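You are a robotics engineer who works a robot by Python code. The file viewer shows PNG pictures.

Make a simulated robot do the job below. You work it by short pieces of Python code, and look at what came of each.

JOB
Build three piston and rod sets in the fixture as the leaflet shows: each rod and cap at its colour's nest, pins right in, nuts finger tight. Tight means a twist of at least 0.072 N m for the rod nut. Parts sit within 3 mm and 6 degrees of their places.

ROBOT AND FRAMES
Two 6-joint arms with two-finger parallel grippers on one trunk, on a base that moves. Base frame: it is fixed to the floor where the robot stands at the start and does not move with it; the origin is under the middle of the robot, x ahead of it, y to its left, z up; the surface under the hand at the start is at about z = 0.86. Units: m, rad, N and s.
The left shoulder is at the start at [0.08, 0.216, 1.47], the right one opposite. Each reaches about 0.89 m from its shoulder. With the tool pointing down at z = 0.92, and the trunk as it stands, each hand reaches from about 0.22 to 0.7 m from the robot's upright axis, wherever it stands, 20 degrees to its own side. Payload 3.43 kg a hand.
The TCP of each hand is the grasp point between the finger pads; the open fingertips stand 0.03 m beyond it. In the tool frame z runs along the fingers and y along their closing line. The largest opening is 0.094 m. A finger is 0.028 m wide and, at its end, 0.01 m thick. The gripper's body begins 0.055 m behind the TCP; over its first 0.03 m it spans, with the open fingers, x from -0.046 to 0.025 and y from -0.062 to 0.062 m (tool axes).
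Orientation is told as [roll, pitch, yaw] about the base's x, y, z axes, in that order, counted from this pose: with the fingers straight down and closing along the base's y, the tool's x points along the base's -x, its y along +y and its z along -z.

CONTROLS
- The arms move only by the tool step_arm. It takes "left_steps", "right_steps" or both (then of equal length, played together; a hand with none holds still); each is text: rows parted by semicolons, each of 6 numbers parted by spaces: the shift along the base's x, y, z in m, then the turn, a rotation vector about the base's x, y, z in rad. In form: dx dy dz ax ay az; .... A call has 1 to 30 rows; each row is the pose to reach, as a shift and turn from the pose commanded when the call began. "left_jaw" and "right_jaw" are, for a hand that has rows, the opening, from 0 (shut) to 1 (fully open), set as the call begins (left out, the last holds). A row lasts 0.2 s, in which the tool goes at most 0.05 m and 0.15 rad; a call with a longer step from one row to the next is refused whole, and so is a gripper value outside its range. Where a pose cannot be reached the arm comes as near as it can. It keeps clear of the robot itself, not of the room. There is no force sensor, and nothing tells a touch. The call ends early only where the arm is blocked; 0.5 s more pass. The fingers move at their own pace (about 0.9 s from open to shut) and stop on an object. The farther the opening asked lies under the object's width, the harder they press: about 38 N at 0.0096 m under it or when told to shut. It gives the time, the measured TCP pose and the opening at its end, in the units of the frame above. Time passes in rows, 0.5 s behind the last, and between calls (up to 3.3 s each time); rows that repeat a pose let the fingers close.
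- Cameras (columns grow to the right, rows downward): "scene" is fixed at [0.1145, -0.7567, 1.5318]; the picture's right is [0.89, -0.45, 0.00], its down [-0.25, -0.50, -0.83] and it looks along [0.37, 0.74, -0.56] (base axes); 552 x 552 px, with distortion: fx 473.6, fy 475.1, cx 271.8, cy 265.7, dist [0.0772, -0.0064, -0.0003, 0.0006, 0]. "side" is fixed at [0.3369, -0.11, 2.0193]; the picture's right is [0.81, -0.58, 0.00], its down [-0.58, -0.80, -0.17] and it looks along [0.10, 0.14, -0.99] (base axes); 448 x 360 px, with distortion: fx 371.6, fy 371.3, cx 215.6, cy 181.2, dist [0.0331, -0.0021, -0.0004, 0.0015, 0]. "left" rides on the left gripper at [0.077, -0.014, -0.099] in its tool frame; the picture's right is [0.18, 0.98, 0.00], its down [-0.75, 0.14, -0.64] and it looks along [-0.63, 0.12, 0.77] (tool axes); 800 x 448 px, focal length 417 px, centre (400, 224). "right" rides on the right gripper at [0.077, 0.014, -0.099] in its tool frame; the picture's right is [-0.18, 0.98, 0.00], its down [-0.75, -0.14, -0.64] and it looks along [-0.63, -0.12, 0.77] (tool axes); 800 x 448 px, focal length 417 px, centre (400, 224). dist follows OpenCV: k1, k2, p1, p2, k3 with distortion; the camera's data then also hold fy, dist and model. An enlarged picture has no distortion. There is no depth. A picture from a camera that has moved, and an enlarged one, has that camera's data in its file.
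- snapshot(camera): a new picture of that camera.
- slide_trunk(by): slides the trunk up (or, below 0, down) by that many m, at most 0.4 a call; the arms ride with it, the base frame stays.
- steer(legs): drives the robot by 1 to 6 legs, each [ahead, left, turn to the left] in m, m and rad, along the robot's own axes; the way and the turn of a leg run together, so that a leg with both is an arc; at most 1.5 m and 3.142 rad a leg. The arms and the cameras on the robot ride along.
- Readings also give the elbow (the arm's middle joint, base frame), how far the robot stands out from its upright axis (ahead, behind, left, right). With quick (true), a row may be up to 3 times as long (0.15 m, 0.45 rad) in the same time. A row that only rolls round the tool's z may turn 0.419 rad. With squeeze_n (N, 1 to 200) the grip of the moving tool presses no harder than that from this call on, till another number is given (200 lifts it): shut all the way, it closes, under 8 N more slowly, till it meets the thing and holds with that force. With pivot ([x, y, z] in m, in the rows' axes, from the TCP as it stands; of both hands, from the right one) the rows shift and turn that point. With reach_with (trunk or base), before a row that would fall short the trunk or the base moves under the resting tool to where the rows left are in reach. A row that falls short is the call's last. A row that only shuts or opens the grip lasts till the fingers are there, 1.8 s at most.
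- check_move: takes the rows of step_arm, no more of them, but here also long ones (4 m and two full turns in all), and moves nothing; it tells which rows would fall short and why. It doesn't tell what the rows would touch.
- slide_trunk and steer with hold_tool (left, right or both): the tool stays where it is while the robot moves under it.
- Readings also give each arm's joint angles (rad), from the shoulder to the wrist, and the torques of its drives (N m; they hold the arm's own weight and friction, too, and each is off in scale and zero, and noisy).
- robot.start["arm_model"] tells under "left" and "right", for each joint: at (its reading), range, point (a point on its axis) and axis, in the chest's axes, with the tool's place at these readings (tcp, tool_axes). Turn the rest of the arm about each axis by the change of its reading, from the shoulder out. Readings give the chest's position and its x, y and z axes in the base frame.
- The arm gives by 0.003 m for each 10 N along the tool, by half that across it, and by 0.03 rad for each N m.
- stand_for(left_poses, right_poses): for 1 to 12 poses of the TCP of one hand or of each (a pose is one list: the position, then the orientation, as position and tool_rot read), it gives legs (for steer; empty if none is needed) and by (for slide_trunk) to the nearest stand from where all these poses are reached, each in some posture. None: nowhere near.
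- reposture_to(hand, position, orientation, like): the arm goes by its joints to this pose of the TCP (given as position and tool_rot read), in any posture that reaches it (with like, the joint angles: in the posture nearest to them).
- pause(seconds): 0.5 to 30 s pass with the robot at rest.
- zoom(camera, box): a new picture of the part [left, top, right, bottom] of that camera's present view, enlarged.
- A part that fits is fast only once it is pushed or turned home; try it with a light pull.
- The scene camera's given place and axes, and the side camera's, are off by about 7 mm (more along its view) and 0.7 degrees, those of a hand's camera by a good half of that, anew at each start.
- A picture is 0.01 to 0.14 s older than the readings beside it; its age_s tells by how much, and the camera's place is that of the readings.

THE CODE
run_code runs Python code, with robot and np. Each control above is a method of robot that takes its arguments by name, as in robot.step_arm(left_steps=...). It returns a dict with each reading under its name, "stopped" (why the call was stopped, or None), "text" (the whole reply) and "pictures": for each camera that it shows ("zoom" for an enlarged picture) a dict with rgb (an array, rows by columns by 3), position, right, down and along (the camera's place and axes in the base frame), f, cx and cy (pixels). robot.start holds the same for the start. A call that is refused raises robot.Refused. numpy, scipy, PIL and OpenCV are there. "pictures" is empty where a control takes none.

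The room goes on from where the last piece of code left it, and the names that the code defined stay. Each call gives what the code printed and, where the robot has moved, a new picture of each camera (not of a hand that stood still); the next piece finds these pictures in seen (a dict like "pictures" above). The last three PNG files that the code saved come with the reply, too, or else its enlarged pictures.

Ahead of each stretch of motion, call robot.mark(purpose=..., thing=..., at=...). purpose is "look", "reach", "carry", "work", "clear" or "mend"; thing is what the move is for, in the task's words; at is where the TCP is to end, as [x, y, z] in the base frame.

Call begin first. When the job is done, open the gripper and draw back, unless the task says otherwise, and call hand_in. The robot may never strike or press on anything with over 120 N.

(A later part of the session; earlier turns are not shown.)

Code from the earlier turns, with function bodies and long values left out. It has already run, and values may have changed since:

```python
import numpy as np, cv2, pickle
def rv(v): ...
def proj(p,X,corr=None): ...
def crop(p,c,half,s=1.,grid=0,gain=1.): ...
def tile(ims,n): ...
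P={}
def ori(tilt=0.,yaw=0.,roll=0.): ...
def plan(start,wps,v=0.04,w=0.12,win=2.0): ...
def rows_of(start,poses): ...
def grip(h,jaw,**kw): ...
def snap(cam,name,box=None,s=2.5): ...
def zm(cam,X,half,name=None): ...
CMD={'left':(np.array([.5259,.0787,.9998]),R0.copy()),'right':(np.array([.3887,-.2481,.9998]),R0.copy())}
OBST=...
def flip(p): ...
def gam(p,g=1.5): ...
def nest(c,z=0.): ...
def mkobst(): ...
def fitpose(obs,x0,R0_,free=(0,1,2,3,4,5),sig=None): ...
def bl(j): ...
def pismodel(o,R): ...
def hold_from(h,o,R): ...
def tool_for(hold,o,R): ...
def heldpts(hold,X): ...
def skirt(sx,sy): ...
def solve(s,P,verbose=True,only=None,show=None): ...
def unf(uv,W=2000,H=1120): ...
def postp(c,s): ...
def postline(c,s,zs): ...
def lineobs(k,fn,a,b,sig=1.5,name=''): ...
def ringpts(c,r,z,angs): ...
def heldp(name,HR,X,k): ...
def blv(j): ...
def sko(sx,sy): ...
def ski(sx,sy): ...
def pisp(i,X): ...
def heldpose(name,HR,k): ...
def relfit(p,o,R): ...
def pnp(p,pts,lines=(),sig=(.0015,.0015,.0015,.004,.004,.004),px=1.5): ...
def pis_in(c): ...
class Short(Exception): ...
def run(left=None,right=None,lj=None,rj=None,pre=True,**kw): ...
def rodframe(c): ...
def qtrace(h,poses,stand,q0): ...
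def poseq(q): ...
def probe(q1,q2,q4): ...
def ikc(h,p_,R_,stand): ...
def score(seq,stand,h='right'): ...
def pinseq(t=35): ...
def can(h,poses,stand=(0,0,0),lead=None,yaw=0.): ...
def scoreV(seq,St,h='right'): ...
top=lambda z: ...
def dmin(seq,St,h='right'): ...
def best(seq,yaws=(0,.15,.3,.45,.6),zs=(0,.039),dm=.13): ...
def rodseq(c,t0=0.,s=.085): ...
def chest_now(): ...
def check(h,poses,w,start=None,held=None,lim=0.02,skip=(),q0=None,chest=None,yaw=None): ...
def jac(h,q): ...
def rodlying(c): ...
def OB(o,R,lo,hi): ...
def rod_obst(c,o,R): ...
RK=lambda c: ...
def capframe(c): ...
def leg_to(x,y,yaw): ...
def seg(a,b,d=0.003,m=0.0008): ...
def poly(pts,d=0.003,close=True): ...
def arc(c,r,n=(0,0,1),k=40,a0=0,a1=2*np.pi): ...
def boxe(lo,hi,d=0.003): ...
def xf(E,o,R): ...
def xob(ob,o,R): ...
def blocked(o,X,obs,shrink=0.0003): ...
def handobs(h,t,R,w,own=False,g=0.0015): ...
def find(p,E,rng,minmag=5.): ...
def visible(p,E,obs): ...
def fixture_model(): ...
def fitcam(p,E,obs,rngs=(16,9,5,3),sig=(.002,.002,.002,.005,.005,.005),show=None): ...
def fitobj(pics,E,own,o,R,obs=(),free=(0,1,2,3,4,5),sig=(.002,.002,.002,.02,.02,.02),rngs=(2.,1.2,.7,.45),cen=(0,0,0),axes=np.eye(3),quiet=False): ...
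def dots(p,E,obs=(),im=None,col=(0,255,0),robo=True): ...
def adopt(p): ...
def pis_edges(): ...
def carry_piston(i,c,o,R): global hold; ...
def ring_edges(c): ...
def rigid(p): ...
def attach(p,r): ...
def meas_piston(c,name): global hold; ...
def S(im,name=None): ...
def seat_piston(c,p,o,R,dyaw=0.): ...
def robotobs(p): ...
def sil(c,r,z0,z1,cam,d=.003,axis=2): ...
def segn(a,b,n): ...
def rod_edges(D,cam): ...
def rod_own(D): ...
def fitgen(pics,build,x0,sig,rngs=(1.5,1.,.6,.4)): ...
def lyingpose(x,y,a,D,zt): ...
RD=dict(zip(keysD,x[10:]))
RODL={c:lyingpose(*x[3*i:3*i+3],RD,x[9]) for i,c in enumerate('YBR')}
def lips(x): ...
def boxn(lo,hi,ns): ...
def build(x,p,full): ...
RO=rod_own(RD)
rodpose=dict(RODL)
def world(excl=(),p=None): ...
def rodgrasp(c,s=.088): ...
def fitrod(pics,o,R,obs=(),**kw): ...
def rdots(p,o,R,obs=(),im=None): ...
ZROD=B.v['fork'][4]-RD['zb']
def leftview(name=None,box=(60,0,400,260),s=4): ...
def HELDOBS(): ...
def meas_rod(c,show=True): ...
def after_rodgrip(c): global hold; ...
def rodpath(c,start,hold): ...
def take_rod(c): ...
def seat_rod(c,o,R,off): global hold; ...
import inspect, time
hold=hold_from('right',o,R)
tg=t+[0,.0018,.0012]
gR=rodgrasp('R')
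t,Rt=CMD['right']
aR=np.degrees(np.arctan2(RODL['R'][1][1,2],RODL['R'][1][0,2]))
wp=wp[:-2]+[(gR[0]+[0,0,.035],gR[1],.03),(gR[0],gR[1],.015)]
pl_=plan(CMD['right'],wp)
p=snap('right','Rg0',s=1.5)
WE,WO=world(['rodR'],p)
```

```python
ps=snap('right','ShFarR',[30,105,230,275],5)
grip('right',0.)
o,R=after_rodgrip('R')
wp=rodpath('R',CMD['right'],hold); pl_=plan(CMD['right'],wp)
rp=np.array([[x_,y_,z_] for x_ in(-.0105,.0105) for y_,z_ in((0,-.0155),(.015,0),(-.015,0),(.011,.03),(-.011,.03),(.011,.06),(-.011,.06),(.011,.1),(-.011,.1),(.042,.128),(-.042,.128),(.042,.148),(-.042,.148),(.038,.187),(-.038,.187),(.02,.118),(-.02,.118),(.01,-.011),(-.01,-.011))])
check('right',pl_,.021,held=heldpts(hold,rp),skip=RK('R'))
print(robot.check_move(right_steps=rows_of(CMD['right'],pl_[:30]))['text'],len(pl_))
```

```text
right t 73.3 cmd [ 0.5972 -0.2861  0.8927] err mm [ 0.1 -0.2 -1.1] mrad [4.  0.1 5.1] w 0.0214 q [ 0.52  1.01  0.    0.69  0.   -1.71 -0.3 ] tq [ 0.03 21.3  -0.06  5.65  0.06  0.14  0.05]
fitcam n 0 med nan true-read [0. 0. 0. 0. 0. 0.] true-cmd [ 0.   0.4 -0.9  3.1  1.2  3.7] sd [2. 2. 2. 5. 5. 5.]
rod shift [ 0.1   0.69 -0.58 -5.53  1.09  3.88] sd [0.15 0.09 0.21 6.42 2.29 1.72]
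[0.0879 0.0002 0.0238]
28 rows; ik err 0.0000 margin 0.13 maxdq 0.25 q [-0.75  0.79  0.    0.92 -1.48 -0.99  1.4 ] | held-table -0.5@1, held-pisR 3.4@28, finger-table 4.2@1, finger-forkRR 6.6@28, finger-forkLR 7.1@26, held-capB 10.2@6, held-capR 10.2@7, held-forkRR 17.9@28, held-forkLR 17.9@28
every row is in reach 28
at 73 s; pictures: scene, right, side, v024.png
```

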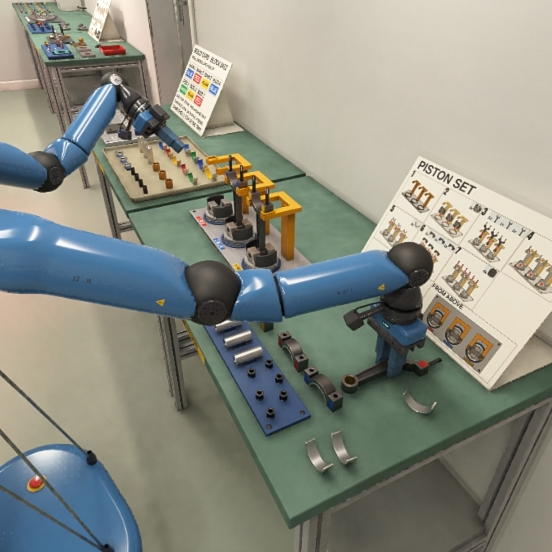

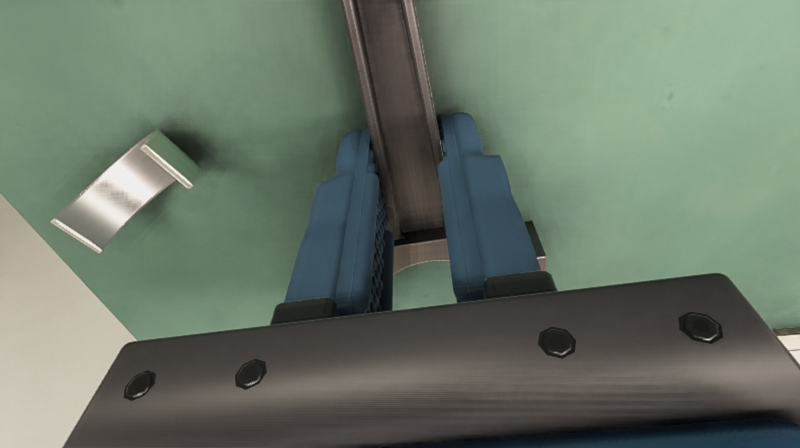

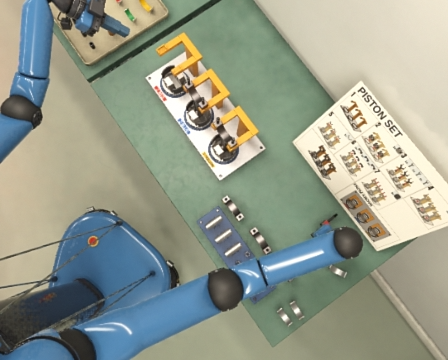

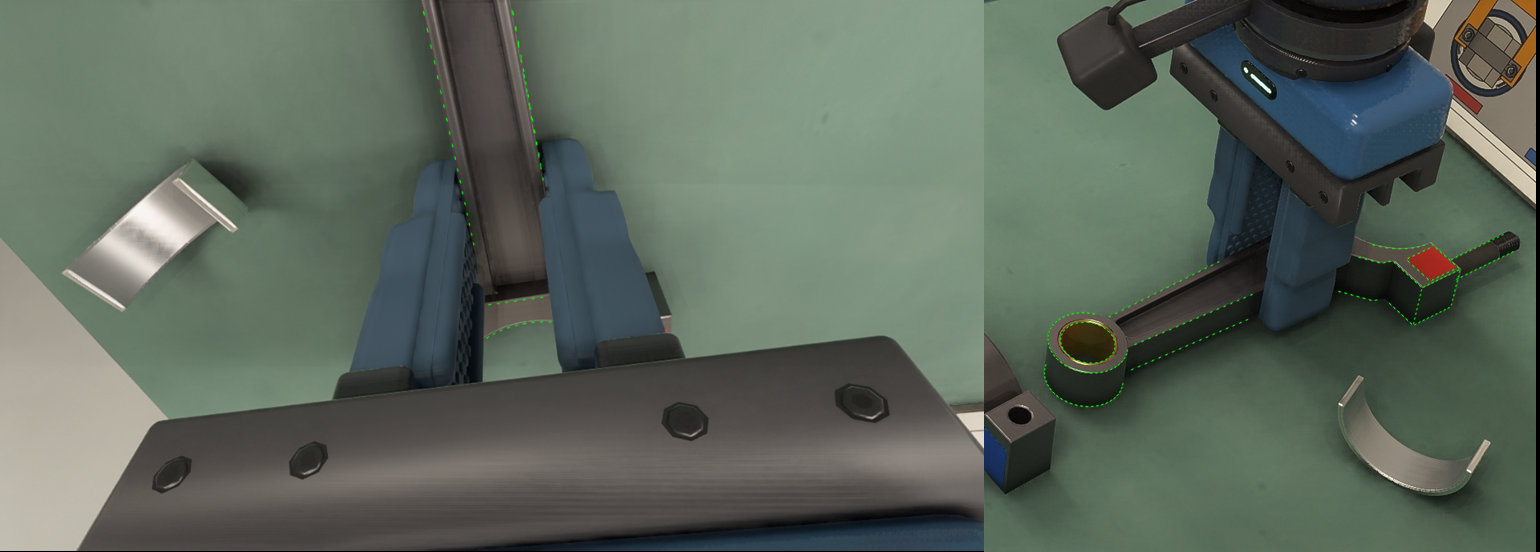

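```python
wp[0]=(wp[0][0]+[0,0,.012],wp[0][1],.025); pl_=plan(CMD['right'],wp)
check('right',pl_,.021,held=heldpts(hold,rp),skip=RK('R'))
take_rod('R')
run(right=pl_)
o,R=meas_rod('R')
```

```text
28 rows; ik err 0.0000 margin 0.11 maxdq 0.24 q [-0.75  0.79  0.    0.92 -1.48 -0.99  1.4 ] | held-table -0.4@1, held-pisR 3.4@28, finger-table 4.2@1, finger-forkRR 6.6@28, finger-forkLR 7.1@26, held-capR 14.3@7, held-capB 14.6@6, held-forkRR 17.9@28, held-forkLR 17.9@28
right t 79.3 cmd [0.5063 0.3895 1.0297] err mm [ 1.5 -0.4  1.7] mrad [-2.4  3.4 -1.6] w 0.0214 q [-0.74  0.78  0.    0.94 -1.46 -1.    1.38] tq [ 0.46 22.9  -0.06  8.14 -1.81  0.5   0.01]
fitcam n 482 med 0.96 true-read [ 0.   1.8 -0.4  0.6 -2.2  0.9] true-cmd [ 0.2  0.1 -0.5 -0.  -5.2  1.8] sd [0.2 0.2 0.1 0.4 0.6 0.6]
rod shift [ 0.84 -0.24 -1.78 -1.73  2.34  3.62] sd [0.04 0.06 0.04 0.72 0.54 1.3 ]
fitcam n 186 med 0.48 true-read [ 0.2 -0.1 -1.1 -0.6  2.3  2.6] true-cmd [ 1.  -0.3 -0.4 -2.6  6.   1.3] sd [0.2 0.1 0.1 1.3 1.3 1.7]
rod shift [ 0.08 -0.18 -0.01 -0.95 -0.75 -0.25] sd [0.03 0.04 0.04 0.75 0.55 1.28]
small end - seat [ 0.6 -0.4 35.7] boss foot [ 0.3 -0.2 35.7] turn deg [-0.1  -0.15  0.21]
small end - seat [ 0.8 -0.7 35.7] boss foot [ 0.3 -0.3 35.7] turn deg [-0.15 -0.2   0.19]
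at 79 s; pictures: scene, right, side, v025.png
```

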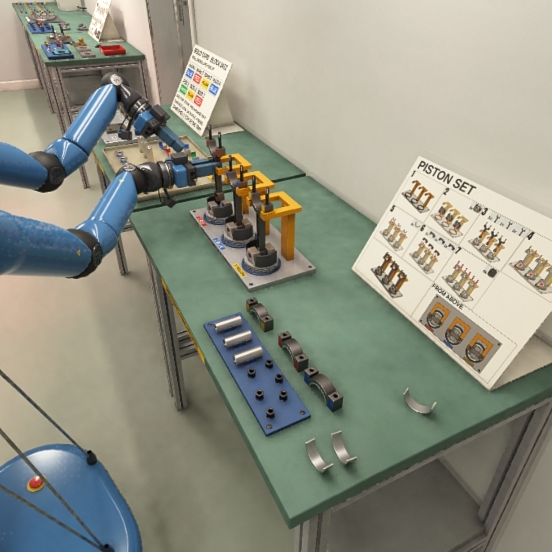

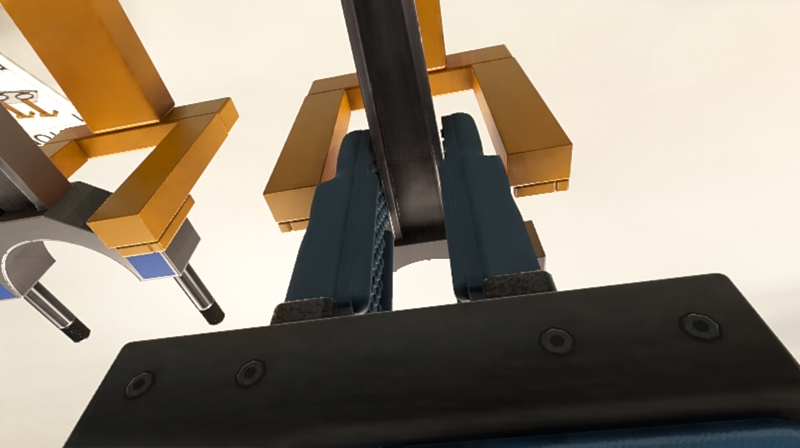

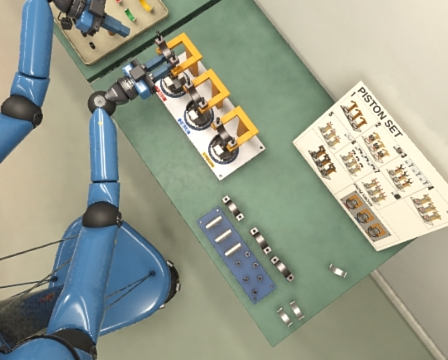

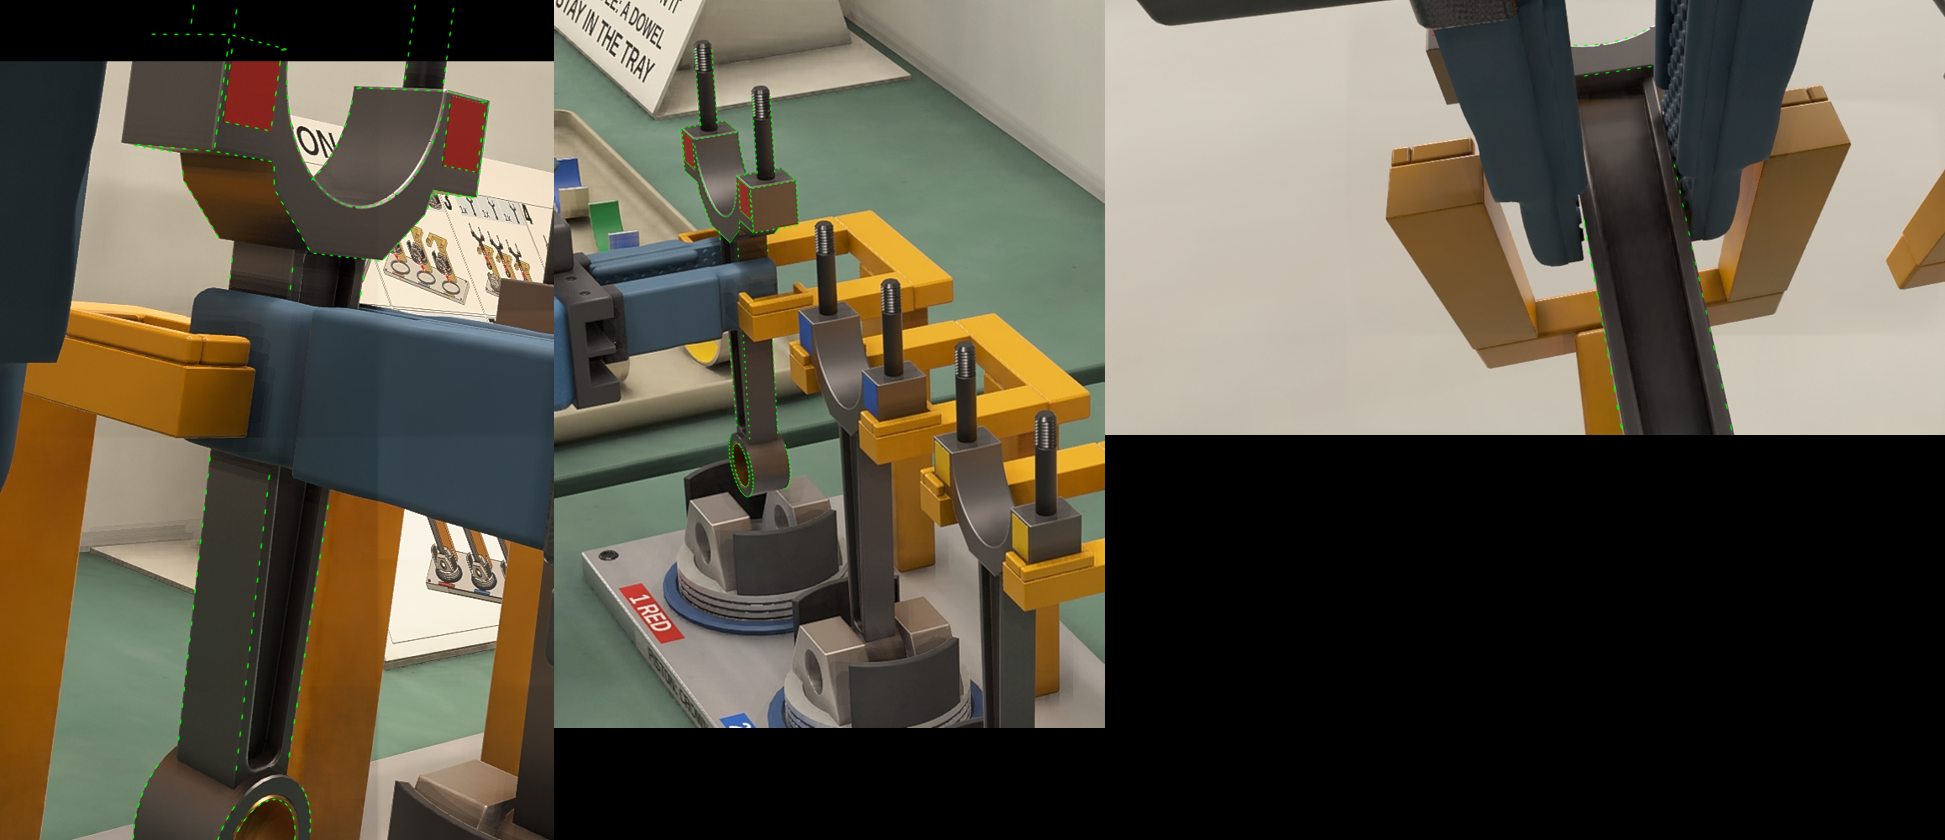

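```python
hold=hold_from('right',o,R)
Rw=rv([0,.001,0]); a=tool_for(hold,nest('R',ZROD+.033)+[-.0003,-.0002,0],Rw); b=tool_for(hold,nest('R',ZROD+.0072)+[-.0003,-.0002,0],Rw)
run(right=plan(CMD['right'],[(*a,.004),(*b,.009)]))
o,R=meas_rod('R')
```

```text
right t 81.5 cmd [0.5056 0.3898 1.0013] err mm [-1.  -1.4  1.4] mrad [-5.  -1.   0.8] w 0.0214 q [-0.74  0.78  0.    0.86 -1.52 -0.99  1.48] tq [ 0.13 22.93 -0.07  7.9  -1.89  0.16  0.05]
fitcam n 766 med 0.98 true-read [ 0.5  2.4 -0.3 -1.4 -0.7 -0.6] true-cmd [ 0.8  0.7 -0.6 -2.4 -3.3 -0.6] sd [0.2 0.2 0.1 0.3 0.7 0.5]
rod shift [-0.33 -0.4   0.38 -7.52 -4.71  0.76] sd [0.06 0.08 0.04 0.95 0.83 1.25]
fitcam n 139 med 0.51 true-read [ 1.6 -0.4 -1.3 -2.5  2.8  5.7] true-cmd [ 0.4 -1.4 -0.4 -7.9  2.2  6.4] sd [0.3 0.2 0.2 2.  2.  2.3]
rod shift [ 0.21 -0.35 -0.05 -3.14 -2.45 -0.09] sd [0.04 0.04 0.04 0.76 0.74 1.11]
small end - seat [-0.2 -1.3  7.6] boss foot [-0.7 -0.3  7.6] turn deg [-0.43 -0.21  0.04]
small end - seat [ 0.2 -1.9  7.5] boss foot [-0.6 -0.6  7.5] turn deg [-0.61 -0.35  0.04]
at 82 s; pictures: scene, right, side, v026.png
```

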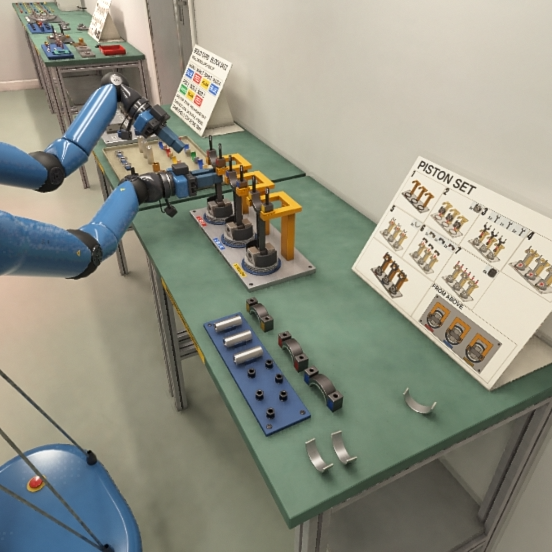

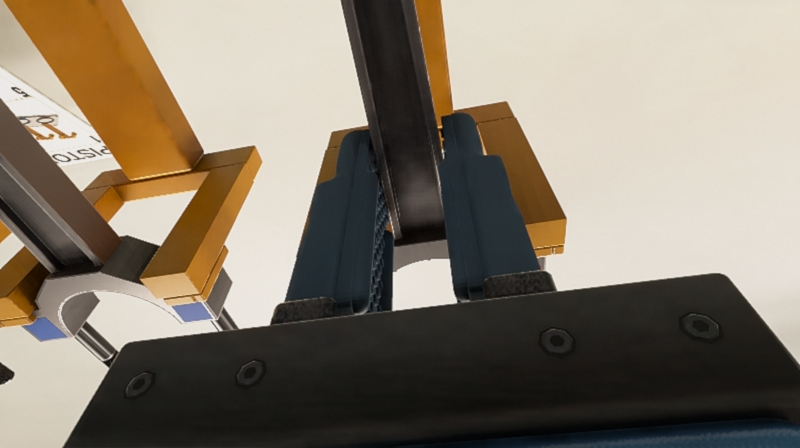

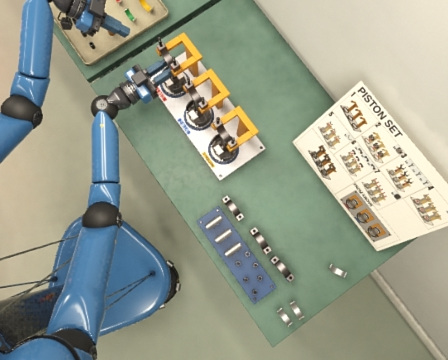

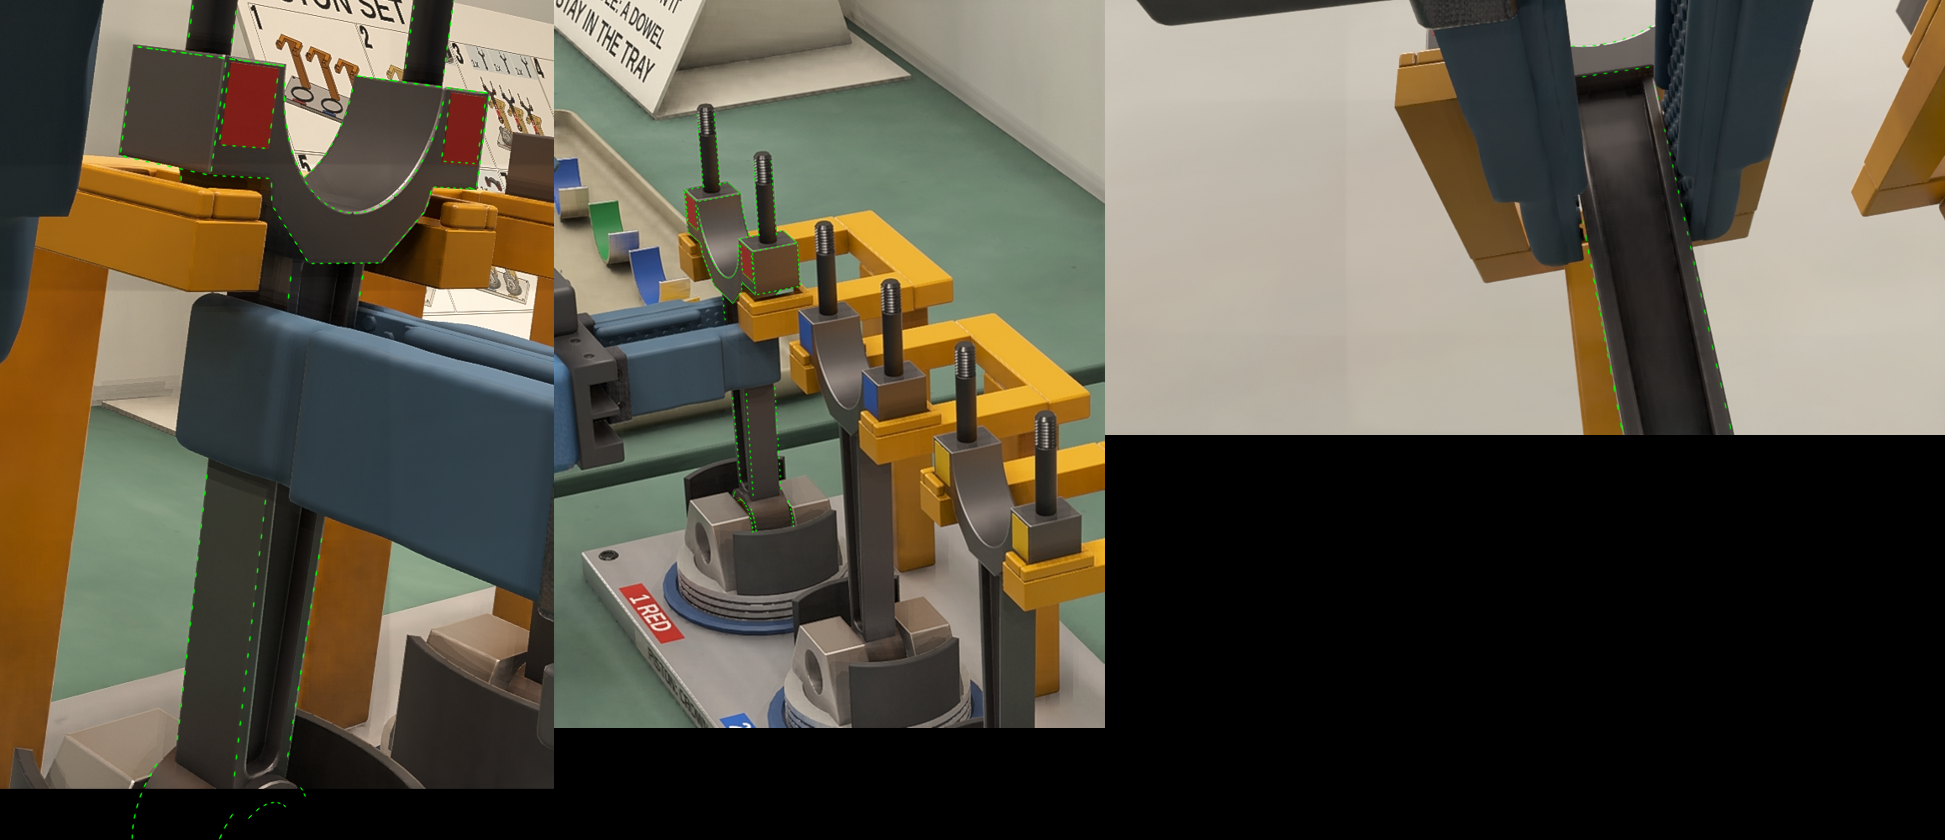

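```python
o_=nest('R',ZROD)+np.array([0,-1.6,7.55])*1e-3; R_=rv(np.radians([-.5,-.28,.04])); hold=hold_from('right',o_,R_)
Rw=rv(np.radians([-.15,-.1,0])); foot=lambda z:nest('R',ZROD+RD['zb']+z)+[0,.0,0]-Rw@[0,0,RD['zb']]
a=tool_for(hold,foot(.0068),Rw); b=tool_for(hold,foot(-.0005),Rw); print(a[0]-CMD['right'][0])
run(right=plan(CMD['right'],[(*a,.002),(*b,.004)]))
o,R=meas_rod('R')
```

```text
[ 0.0005  0.0007 -0.0007]
right t 82.7 cmd [0.5062 0.3905 0.9933] err mm [-0.4 -1.6  6.5] mrad [ -4.3 -10.9   1.4] w 0.0214 q [-0.74  0.79  0.    0.82 -1.54 -0.99  1.53] tq [-0.13 17.63 -0.07  3.73  0.15  0.23  0.19]
fitcam n 827 med 0.94 true-read [ 0.   2.2 -0.7 -0.4  1.6 -0.8] true-cmd [-0.7  0.3  0.8 -0.6 -4.6 -0.1] sd [0.2 0.2 0.1 0.3 0.9 0.5]
rod shift [-0.26  0.15  0.29  2.79 -5.97 -0.52] sd [0.07 0.1  0.1  1.38 1.   1.32]
fitcam n 135 med 0.47 true-read [ 1.6 -0.5 -1.3 -3.8  2.   4.9] true-cmd [ 0.3 -1.4  4.8 -8.4 -9.2  6. ] sd [0.3 0.2 0.2 2.  2.4 2.3]
rod shift [ 0.36 -0.5  -0.27 -6.6  -4.86 -0.31] sd [0.05 0.04 0.11 0.99 0.82 1.31]
small end - seat [ 0.5  0.1 -0.2] boss foot [-0.5  0.  -0.2] turn deg [ 0.01 -0.44 -0.03]
small end - seat [ 1.3 -1.  -0.5] boss foot [-0.3 -0.2 -0.5] turn deg [-0.37 -0.72 -0.05]
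at 83 s; pictures: scene, right, side, v027.png
```

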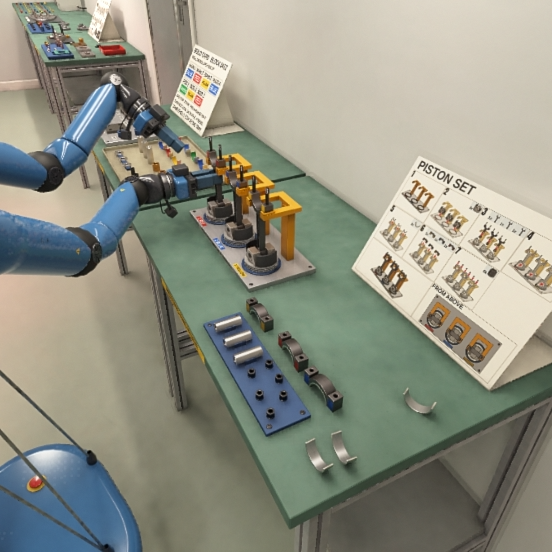

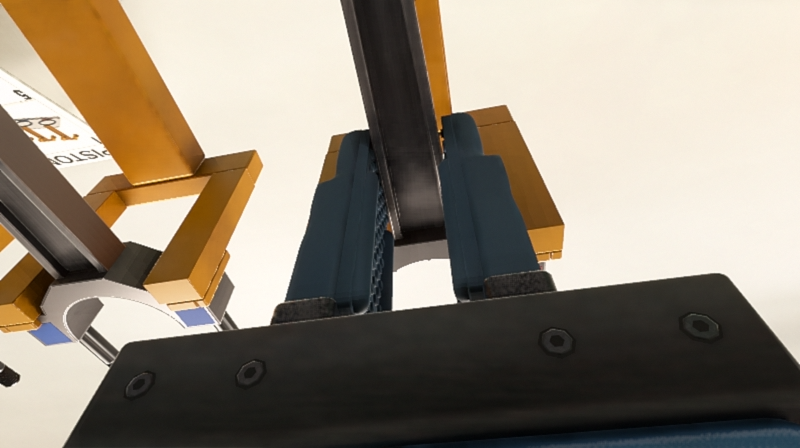

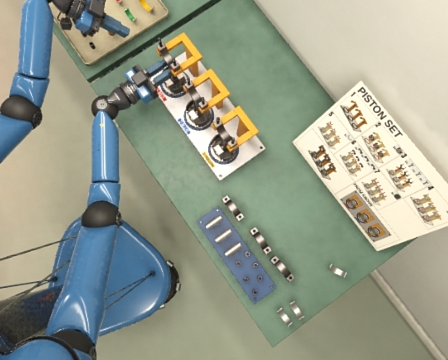

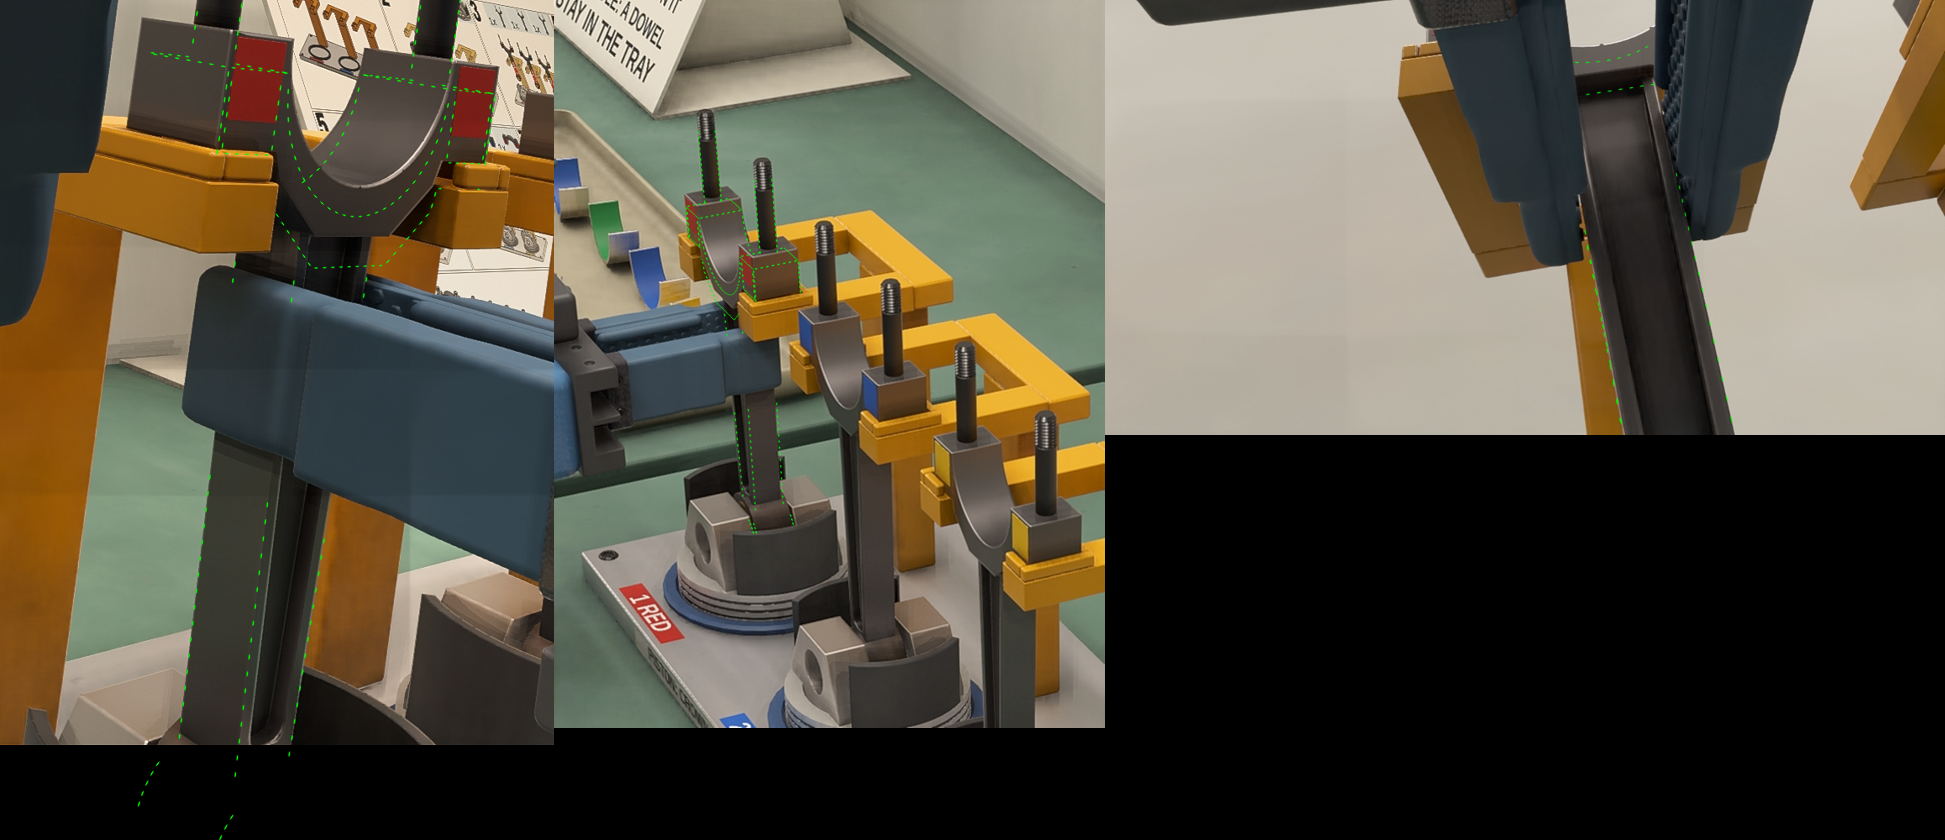

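```python
hold0=hold
t,Rt=CMD['right']; hold=(hold[0]+Rt.T@np.array([0,0,.0055]),hold[1])
o,R=meas_rod('R')
pl=P['Lv']; f=flip(pl)
a=crop(f,proj(f,nest('R',1.036)+[0,.034,0]),(330,200),2.); b=crop(f,proj(f,nest('R',1.036)+[0,-.034,0]),(330,200),2.)
sc=zm('scene',nest('R',1.036),.06); pr=snap('right','Rv2',[460,170,600,290],6)
S(np.hstack([a,b])); S(tile([gam(sc,1.3),flip(gam(pr,1.5))],2))
```

```text
fitcam n 839 med 0.95 true-read [ 0.   2.2 -0.7 -0.4  1.6 -0.8] true-cmd [-0.7  0.2  0.8 -0.6 -4.6 -0.1] sd [0.2 0.2 0.1 0.3 0.8 0.5]
rod shift [-0.23  0.14  0.02  2.09 -7.98  0.29] sd [0.06 0.08 0.04 0.92 0.82 1.12]
fitcam n 133 med 0.45 true-read [ 1.6 -0.5 -1.3 -3.8  1.9  5. ] true-cmd [ 0.3 -1.4  4.8 -8.4 -9.3  6.1] sd [0.3 0.2 0.2 2.  2.4 2.3]
rod shift [ 0.21 -0.35  0.09 -4.1  -2.82 -0.59] sd [0.05 0.04 0.04 0.78 0.81 1.05]
small end - seat [ 0.7 -0.   5. ] boss foot [-0.5  0.1  5. ] turn deg [-0.03 -0.56  0.02]
small end - seat [ 1.2 -0.7  5.1] boss foot [-0.4 -0.1  5.1] turn deg [-0.27 -0.72 -0.02]
Traceback (most recent call last):
  File "code80", line 7, in <module>
    S(np.hstack([a,b])); S(tile([gam(sc,1.3),flip(gam(pr,1.5))],2))
    ~^^^^^^^^^^^^^^^^^^
  File "code50", line 6, in S
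    _n[0]+=1; Image.fromarray(im).save('v%03d.png'%_n[0])
              ~~~~~~~~~~~~~~~^^^^
TypeError: Cannot handle this data type: (1, 1), |O
at 83 s; pictures: v028.png
```

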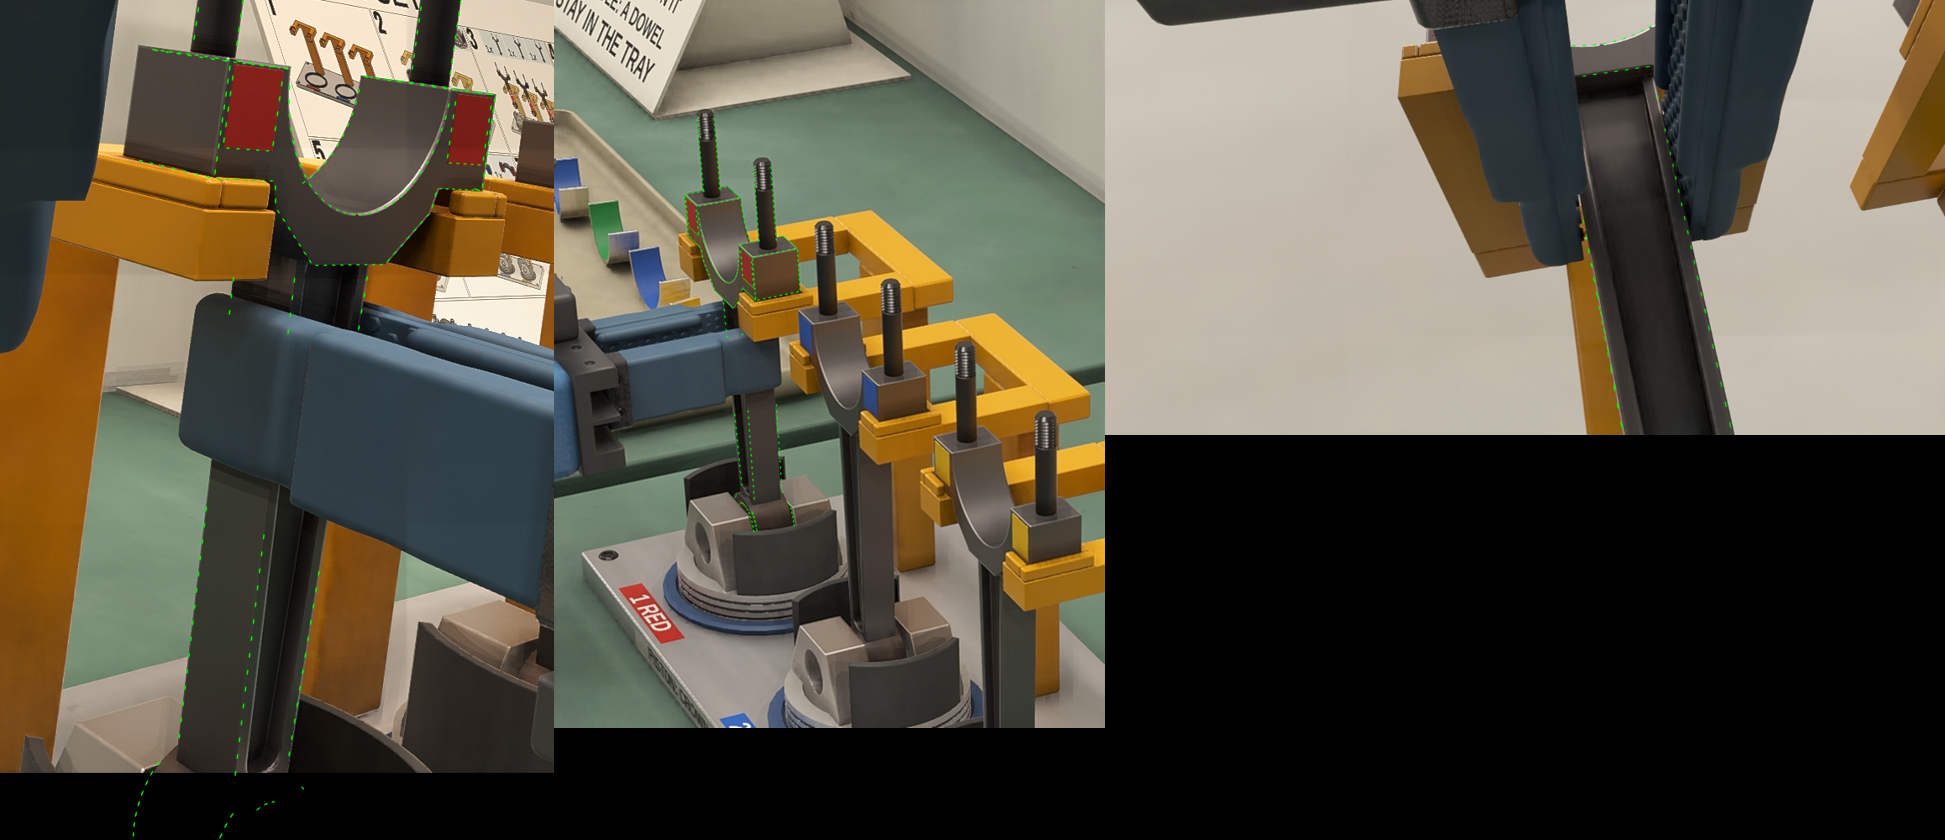

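```python
pl2=snap('left','Lv2',[240,150,380,230],6); S(flip(gam(pl2,1.3))['rgb'])
S(tile([gam(sc,1.3),flip(gam(pr,1.5))],2))
```

```text
at 83 s; pictures: v030.png, v031.png
```

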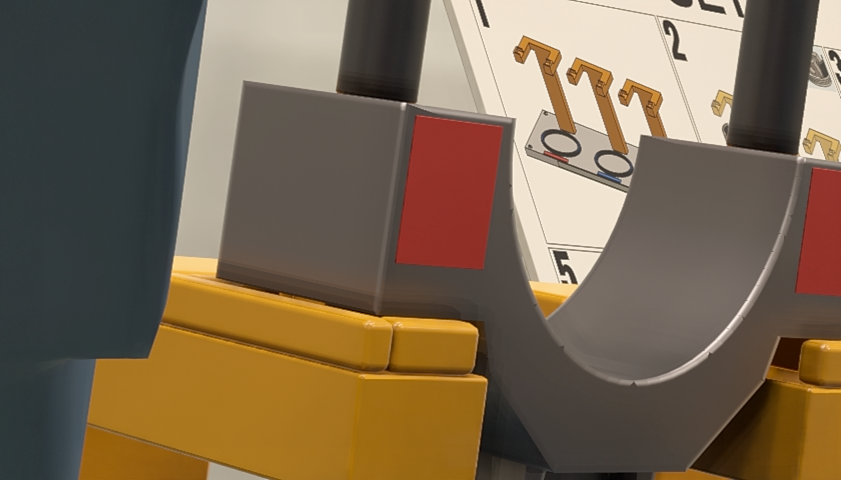

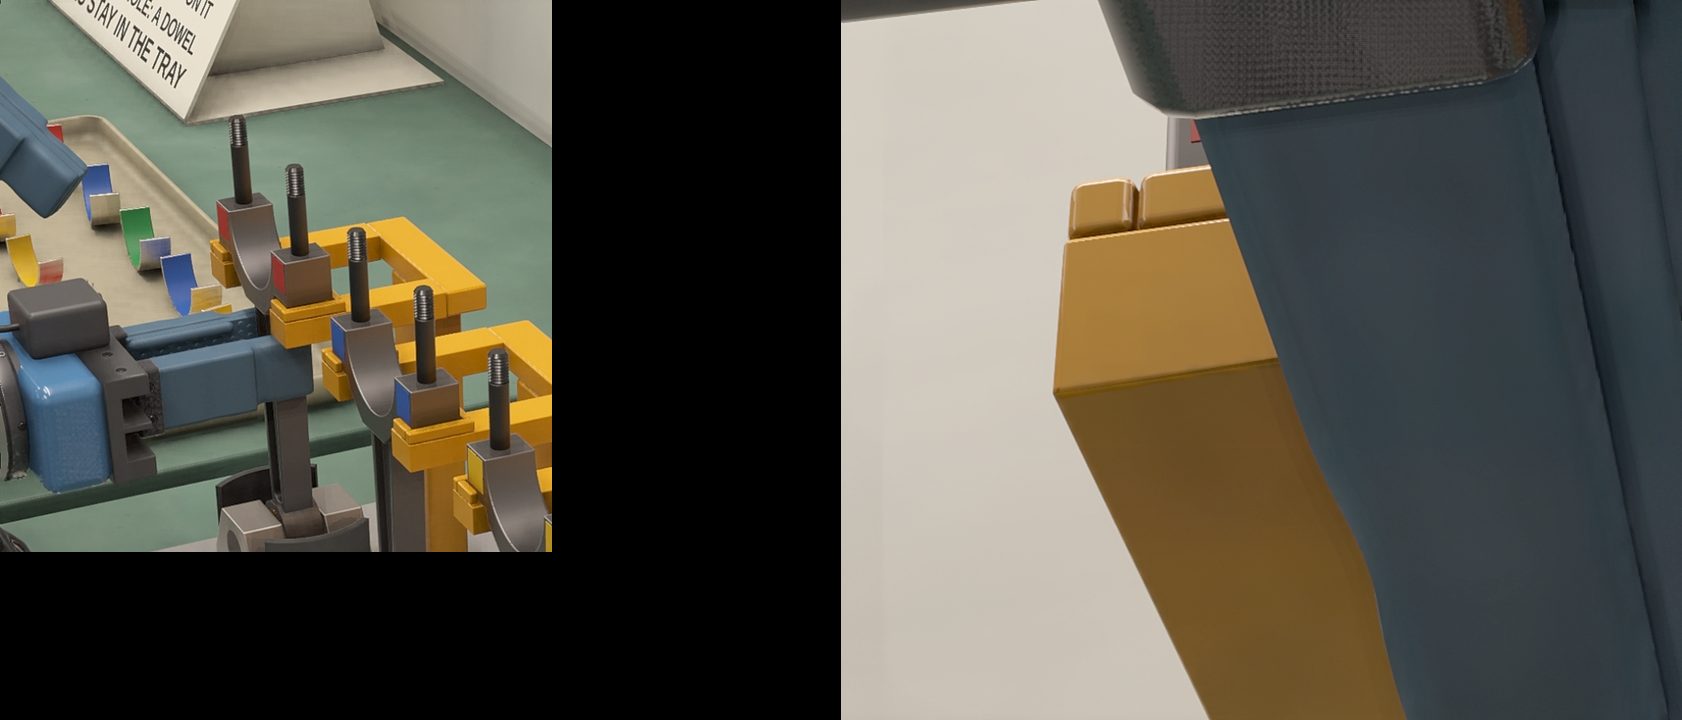

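```python
t,Rt=CMD['right']; hold=hold0
tg=t+[.0008,0,0]
robot.mark(purpose='mend',thing='red rod',at=tg.tolist())
run(right=[(t+[.0005,0,.002],Rt),(t+[.0014,0,.0035],Rt),(t+[.0018,0,.0035],Rt),(t+[.0014,0,.002],Rt),(tg,Rt)])
o,R=meas_rod('R')
```

```text
right t 84.0 cmd [0.507  0.3905 0.9933] err mm [ 0.9 -0.2  1.1] mrad [-1.3 -1.4 -0.5] w 0.0214 q [-0.74  0.8   0.    0.8  -1.54 -0.99  1.54] tq [ 0.7  23.04 -0.09  7.7  -1.89  0.55  0.09]
fitcam n 882 med 0.84 true-read [-0.4  2.3  0.  -0.9  0.9 -1.2] true-cmd [-0.   1.   0.1 -1.7 -4.  -0.1] sd [0.2 0.2 0.1 0.3 0.7 0.5]
rod shift [-0.19  1.11  0.9   4.58 -0.45 -1.55] sd [0.06 0.09 0.05 1.16 1.   1.35]
fitcam n 119 med 0.42 true-read [ 0.5 -0.8 -0.3 -3.5  1.1  5.5] true-cmd [ 0.4 -0.5  0.3 -5.   0.1  3.8] sd [0.5 0.2 0.2 2.  3.1 2.6]
rod shift [ 0.25 -0.4   0.05 -4.32 -3.48 -0.81] sd [0.05 0.04 0.05 0.82 0.77 1.14]
small end - seat [0.9 1.2 0.4] boss foot [0.6 0.9 0.4] turn deg [ 0.11 -0.13 -0.09]
small end - seat [1.4 0.4 0.5] boss foot [0.7 0.7 0.5] turn deg [-0.14 -0.33 -0.13]
at 84 s; pictures: scene, right, side, v032.png
```

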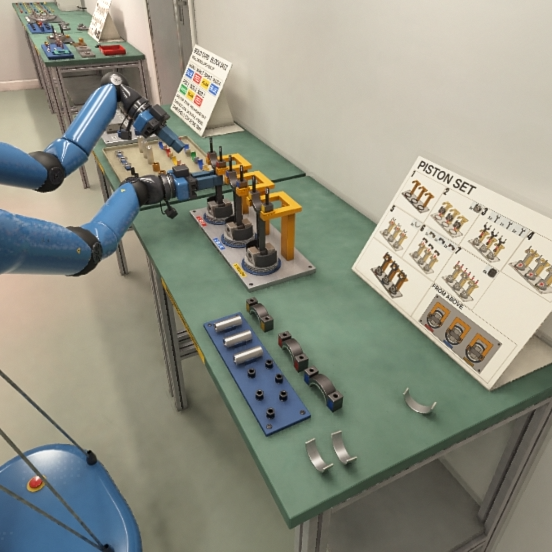

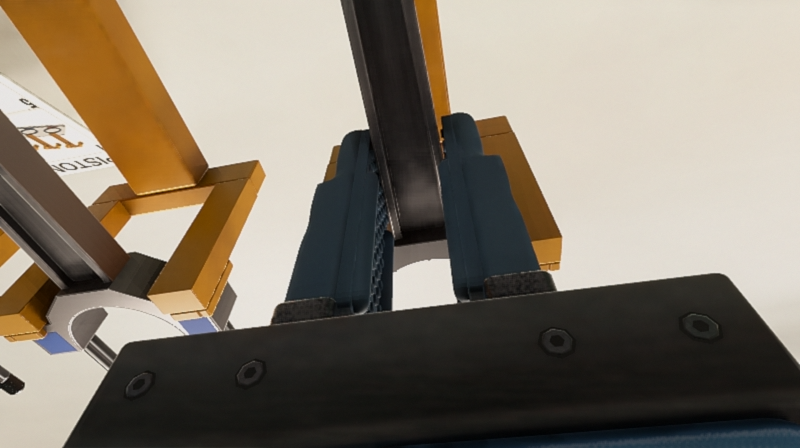

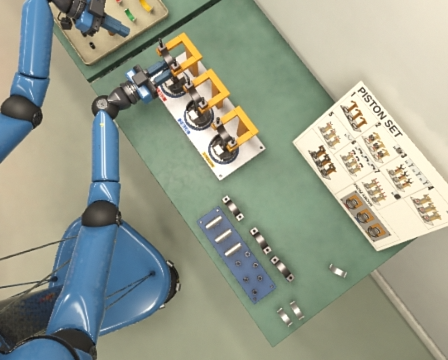

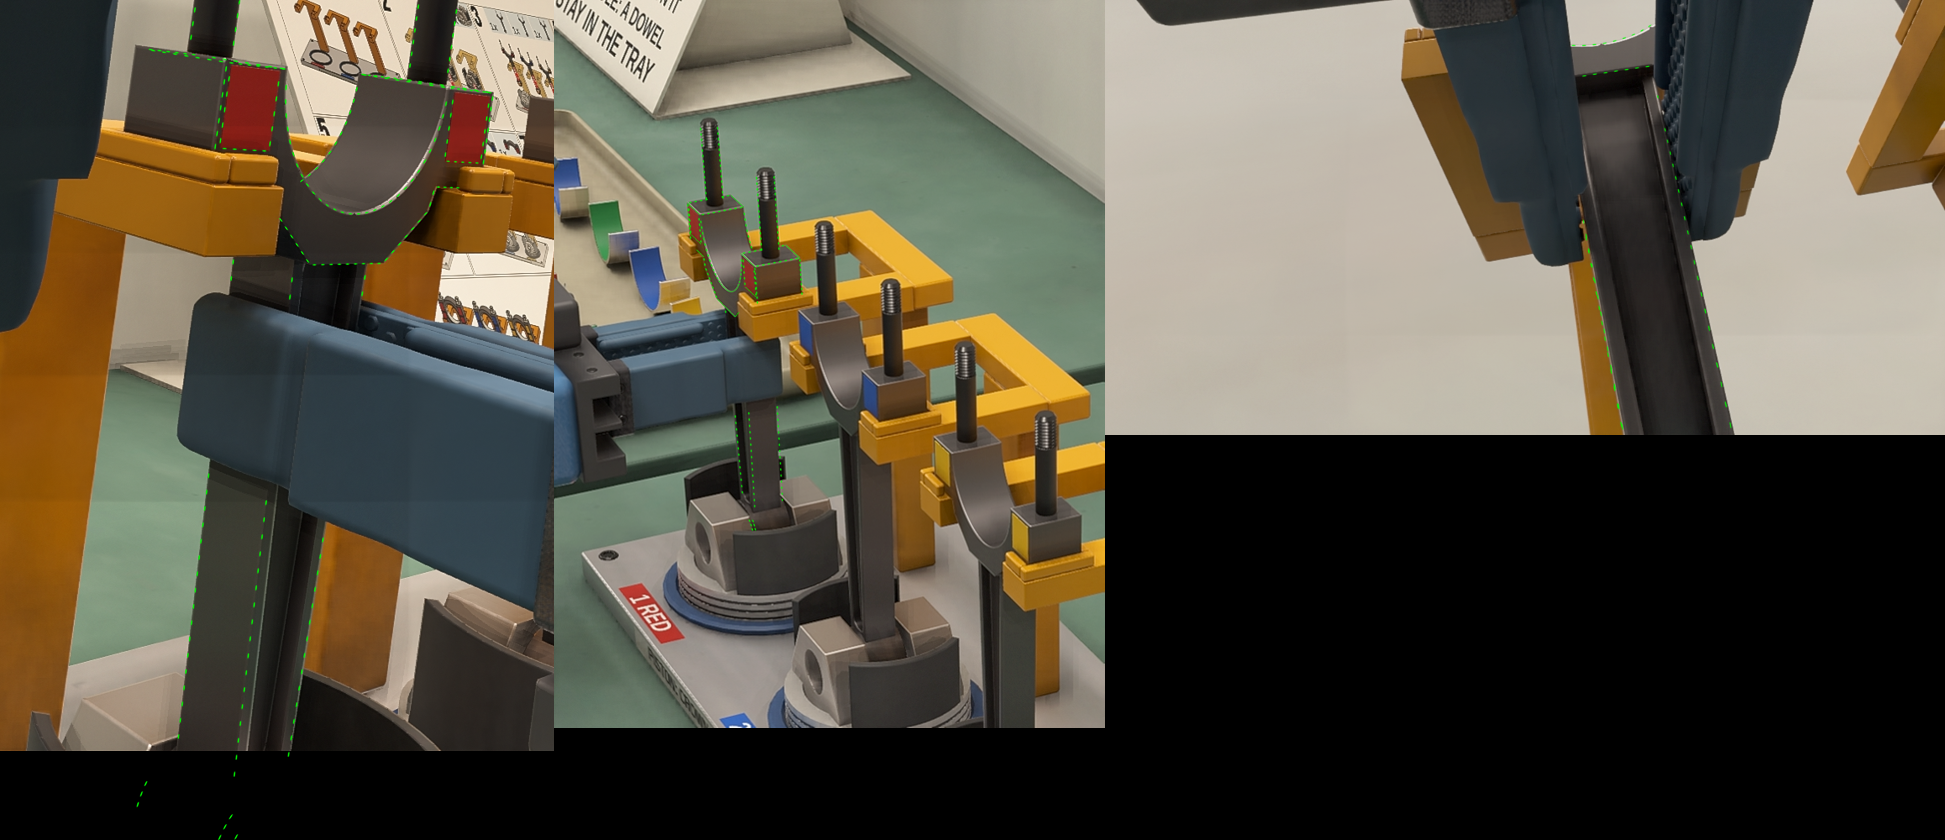

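```python
hold=hold_from('right',o,R); t,Rt=CMD['right']; tg=t+[-.0005,-.0009,-.0006]
robot.mark(purpose='carry',thing='red rod',at=tg.tolist())
run(right=[(tg,Rt)])
o,R=meas_rod('R')
```

```text
right t 84.5 cmd [0.5065 0.3896 0.9927] err mm [-0.1 -1.   3. ] mrad [-4.2  1.3  2.5] w 0.0214 q [-0.74  0.79  0.    0.82 -1.53 -0.99  1.52] tq [ 0.77 22.29 -0.08  7.28 -1.64  0.03  0.17]
fitcam n 891 med 0.86 true-read [-0.3  2.3 -0.2 -0.7  0.7 -0.3] true-cmd [ 0.3  1.2 -0.4 -2.1 -3.5  0.1] sd [0.2 0.2 0.1 0.3 0.7 0.5]
rod shift [0.2  0.75 0.09 1.03 3.04 2.52] sd [0.07 0.09 0.05 1.21 1.   1.25]
fitcam n 119 med 0.43 true-read [ 1.1  0.3 -2.  -3.   1.4  2.7] true-cmd [ 0.9 -0.1  0.5 -7.6  0.8  5.6] sd [0.5 0.2 0.2 2.  3.2 2.6]
rod shift [ 0.27 -0.43 -0.01 -4.78 -3.46  0.27] sd [0.05 0.05 0.05 0.86 0.81 1.15]
small end - seat [ 0.9  0.3 -0.1] boss foot [ 0.5  0.5 -0.1] turn deg [-0.08 -0.15  0.01]
small end - seat [ 1.4 -0.5 -0.1] boss foot [ 0.7  0.3 -0.1] turn deg [-0.35 -0.35  0.03]
at 85 s; pictures: scene, right, side, v033.png
```

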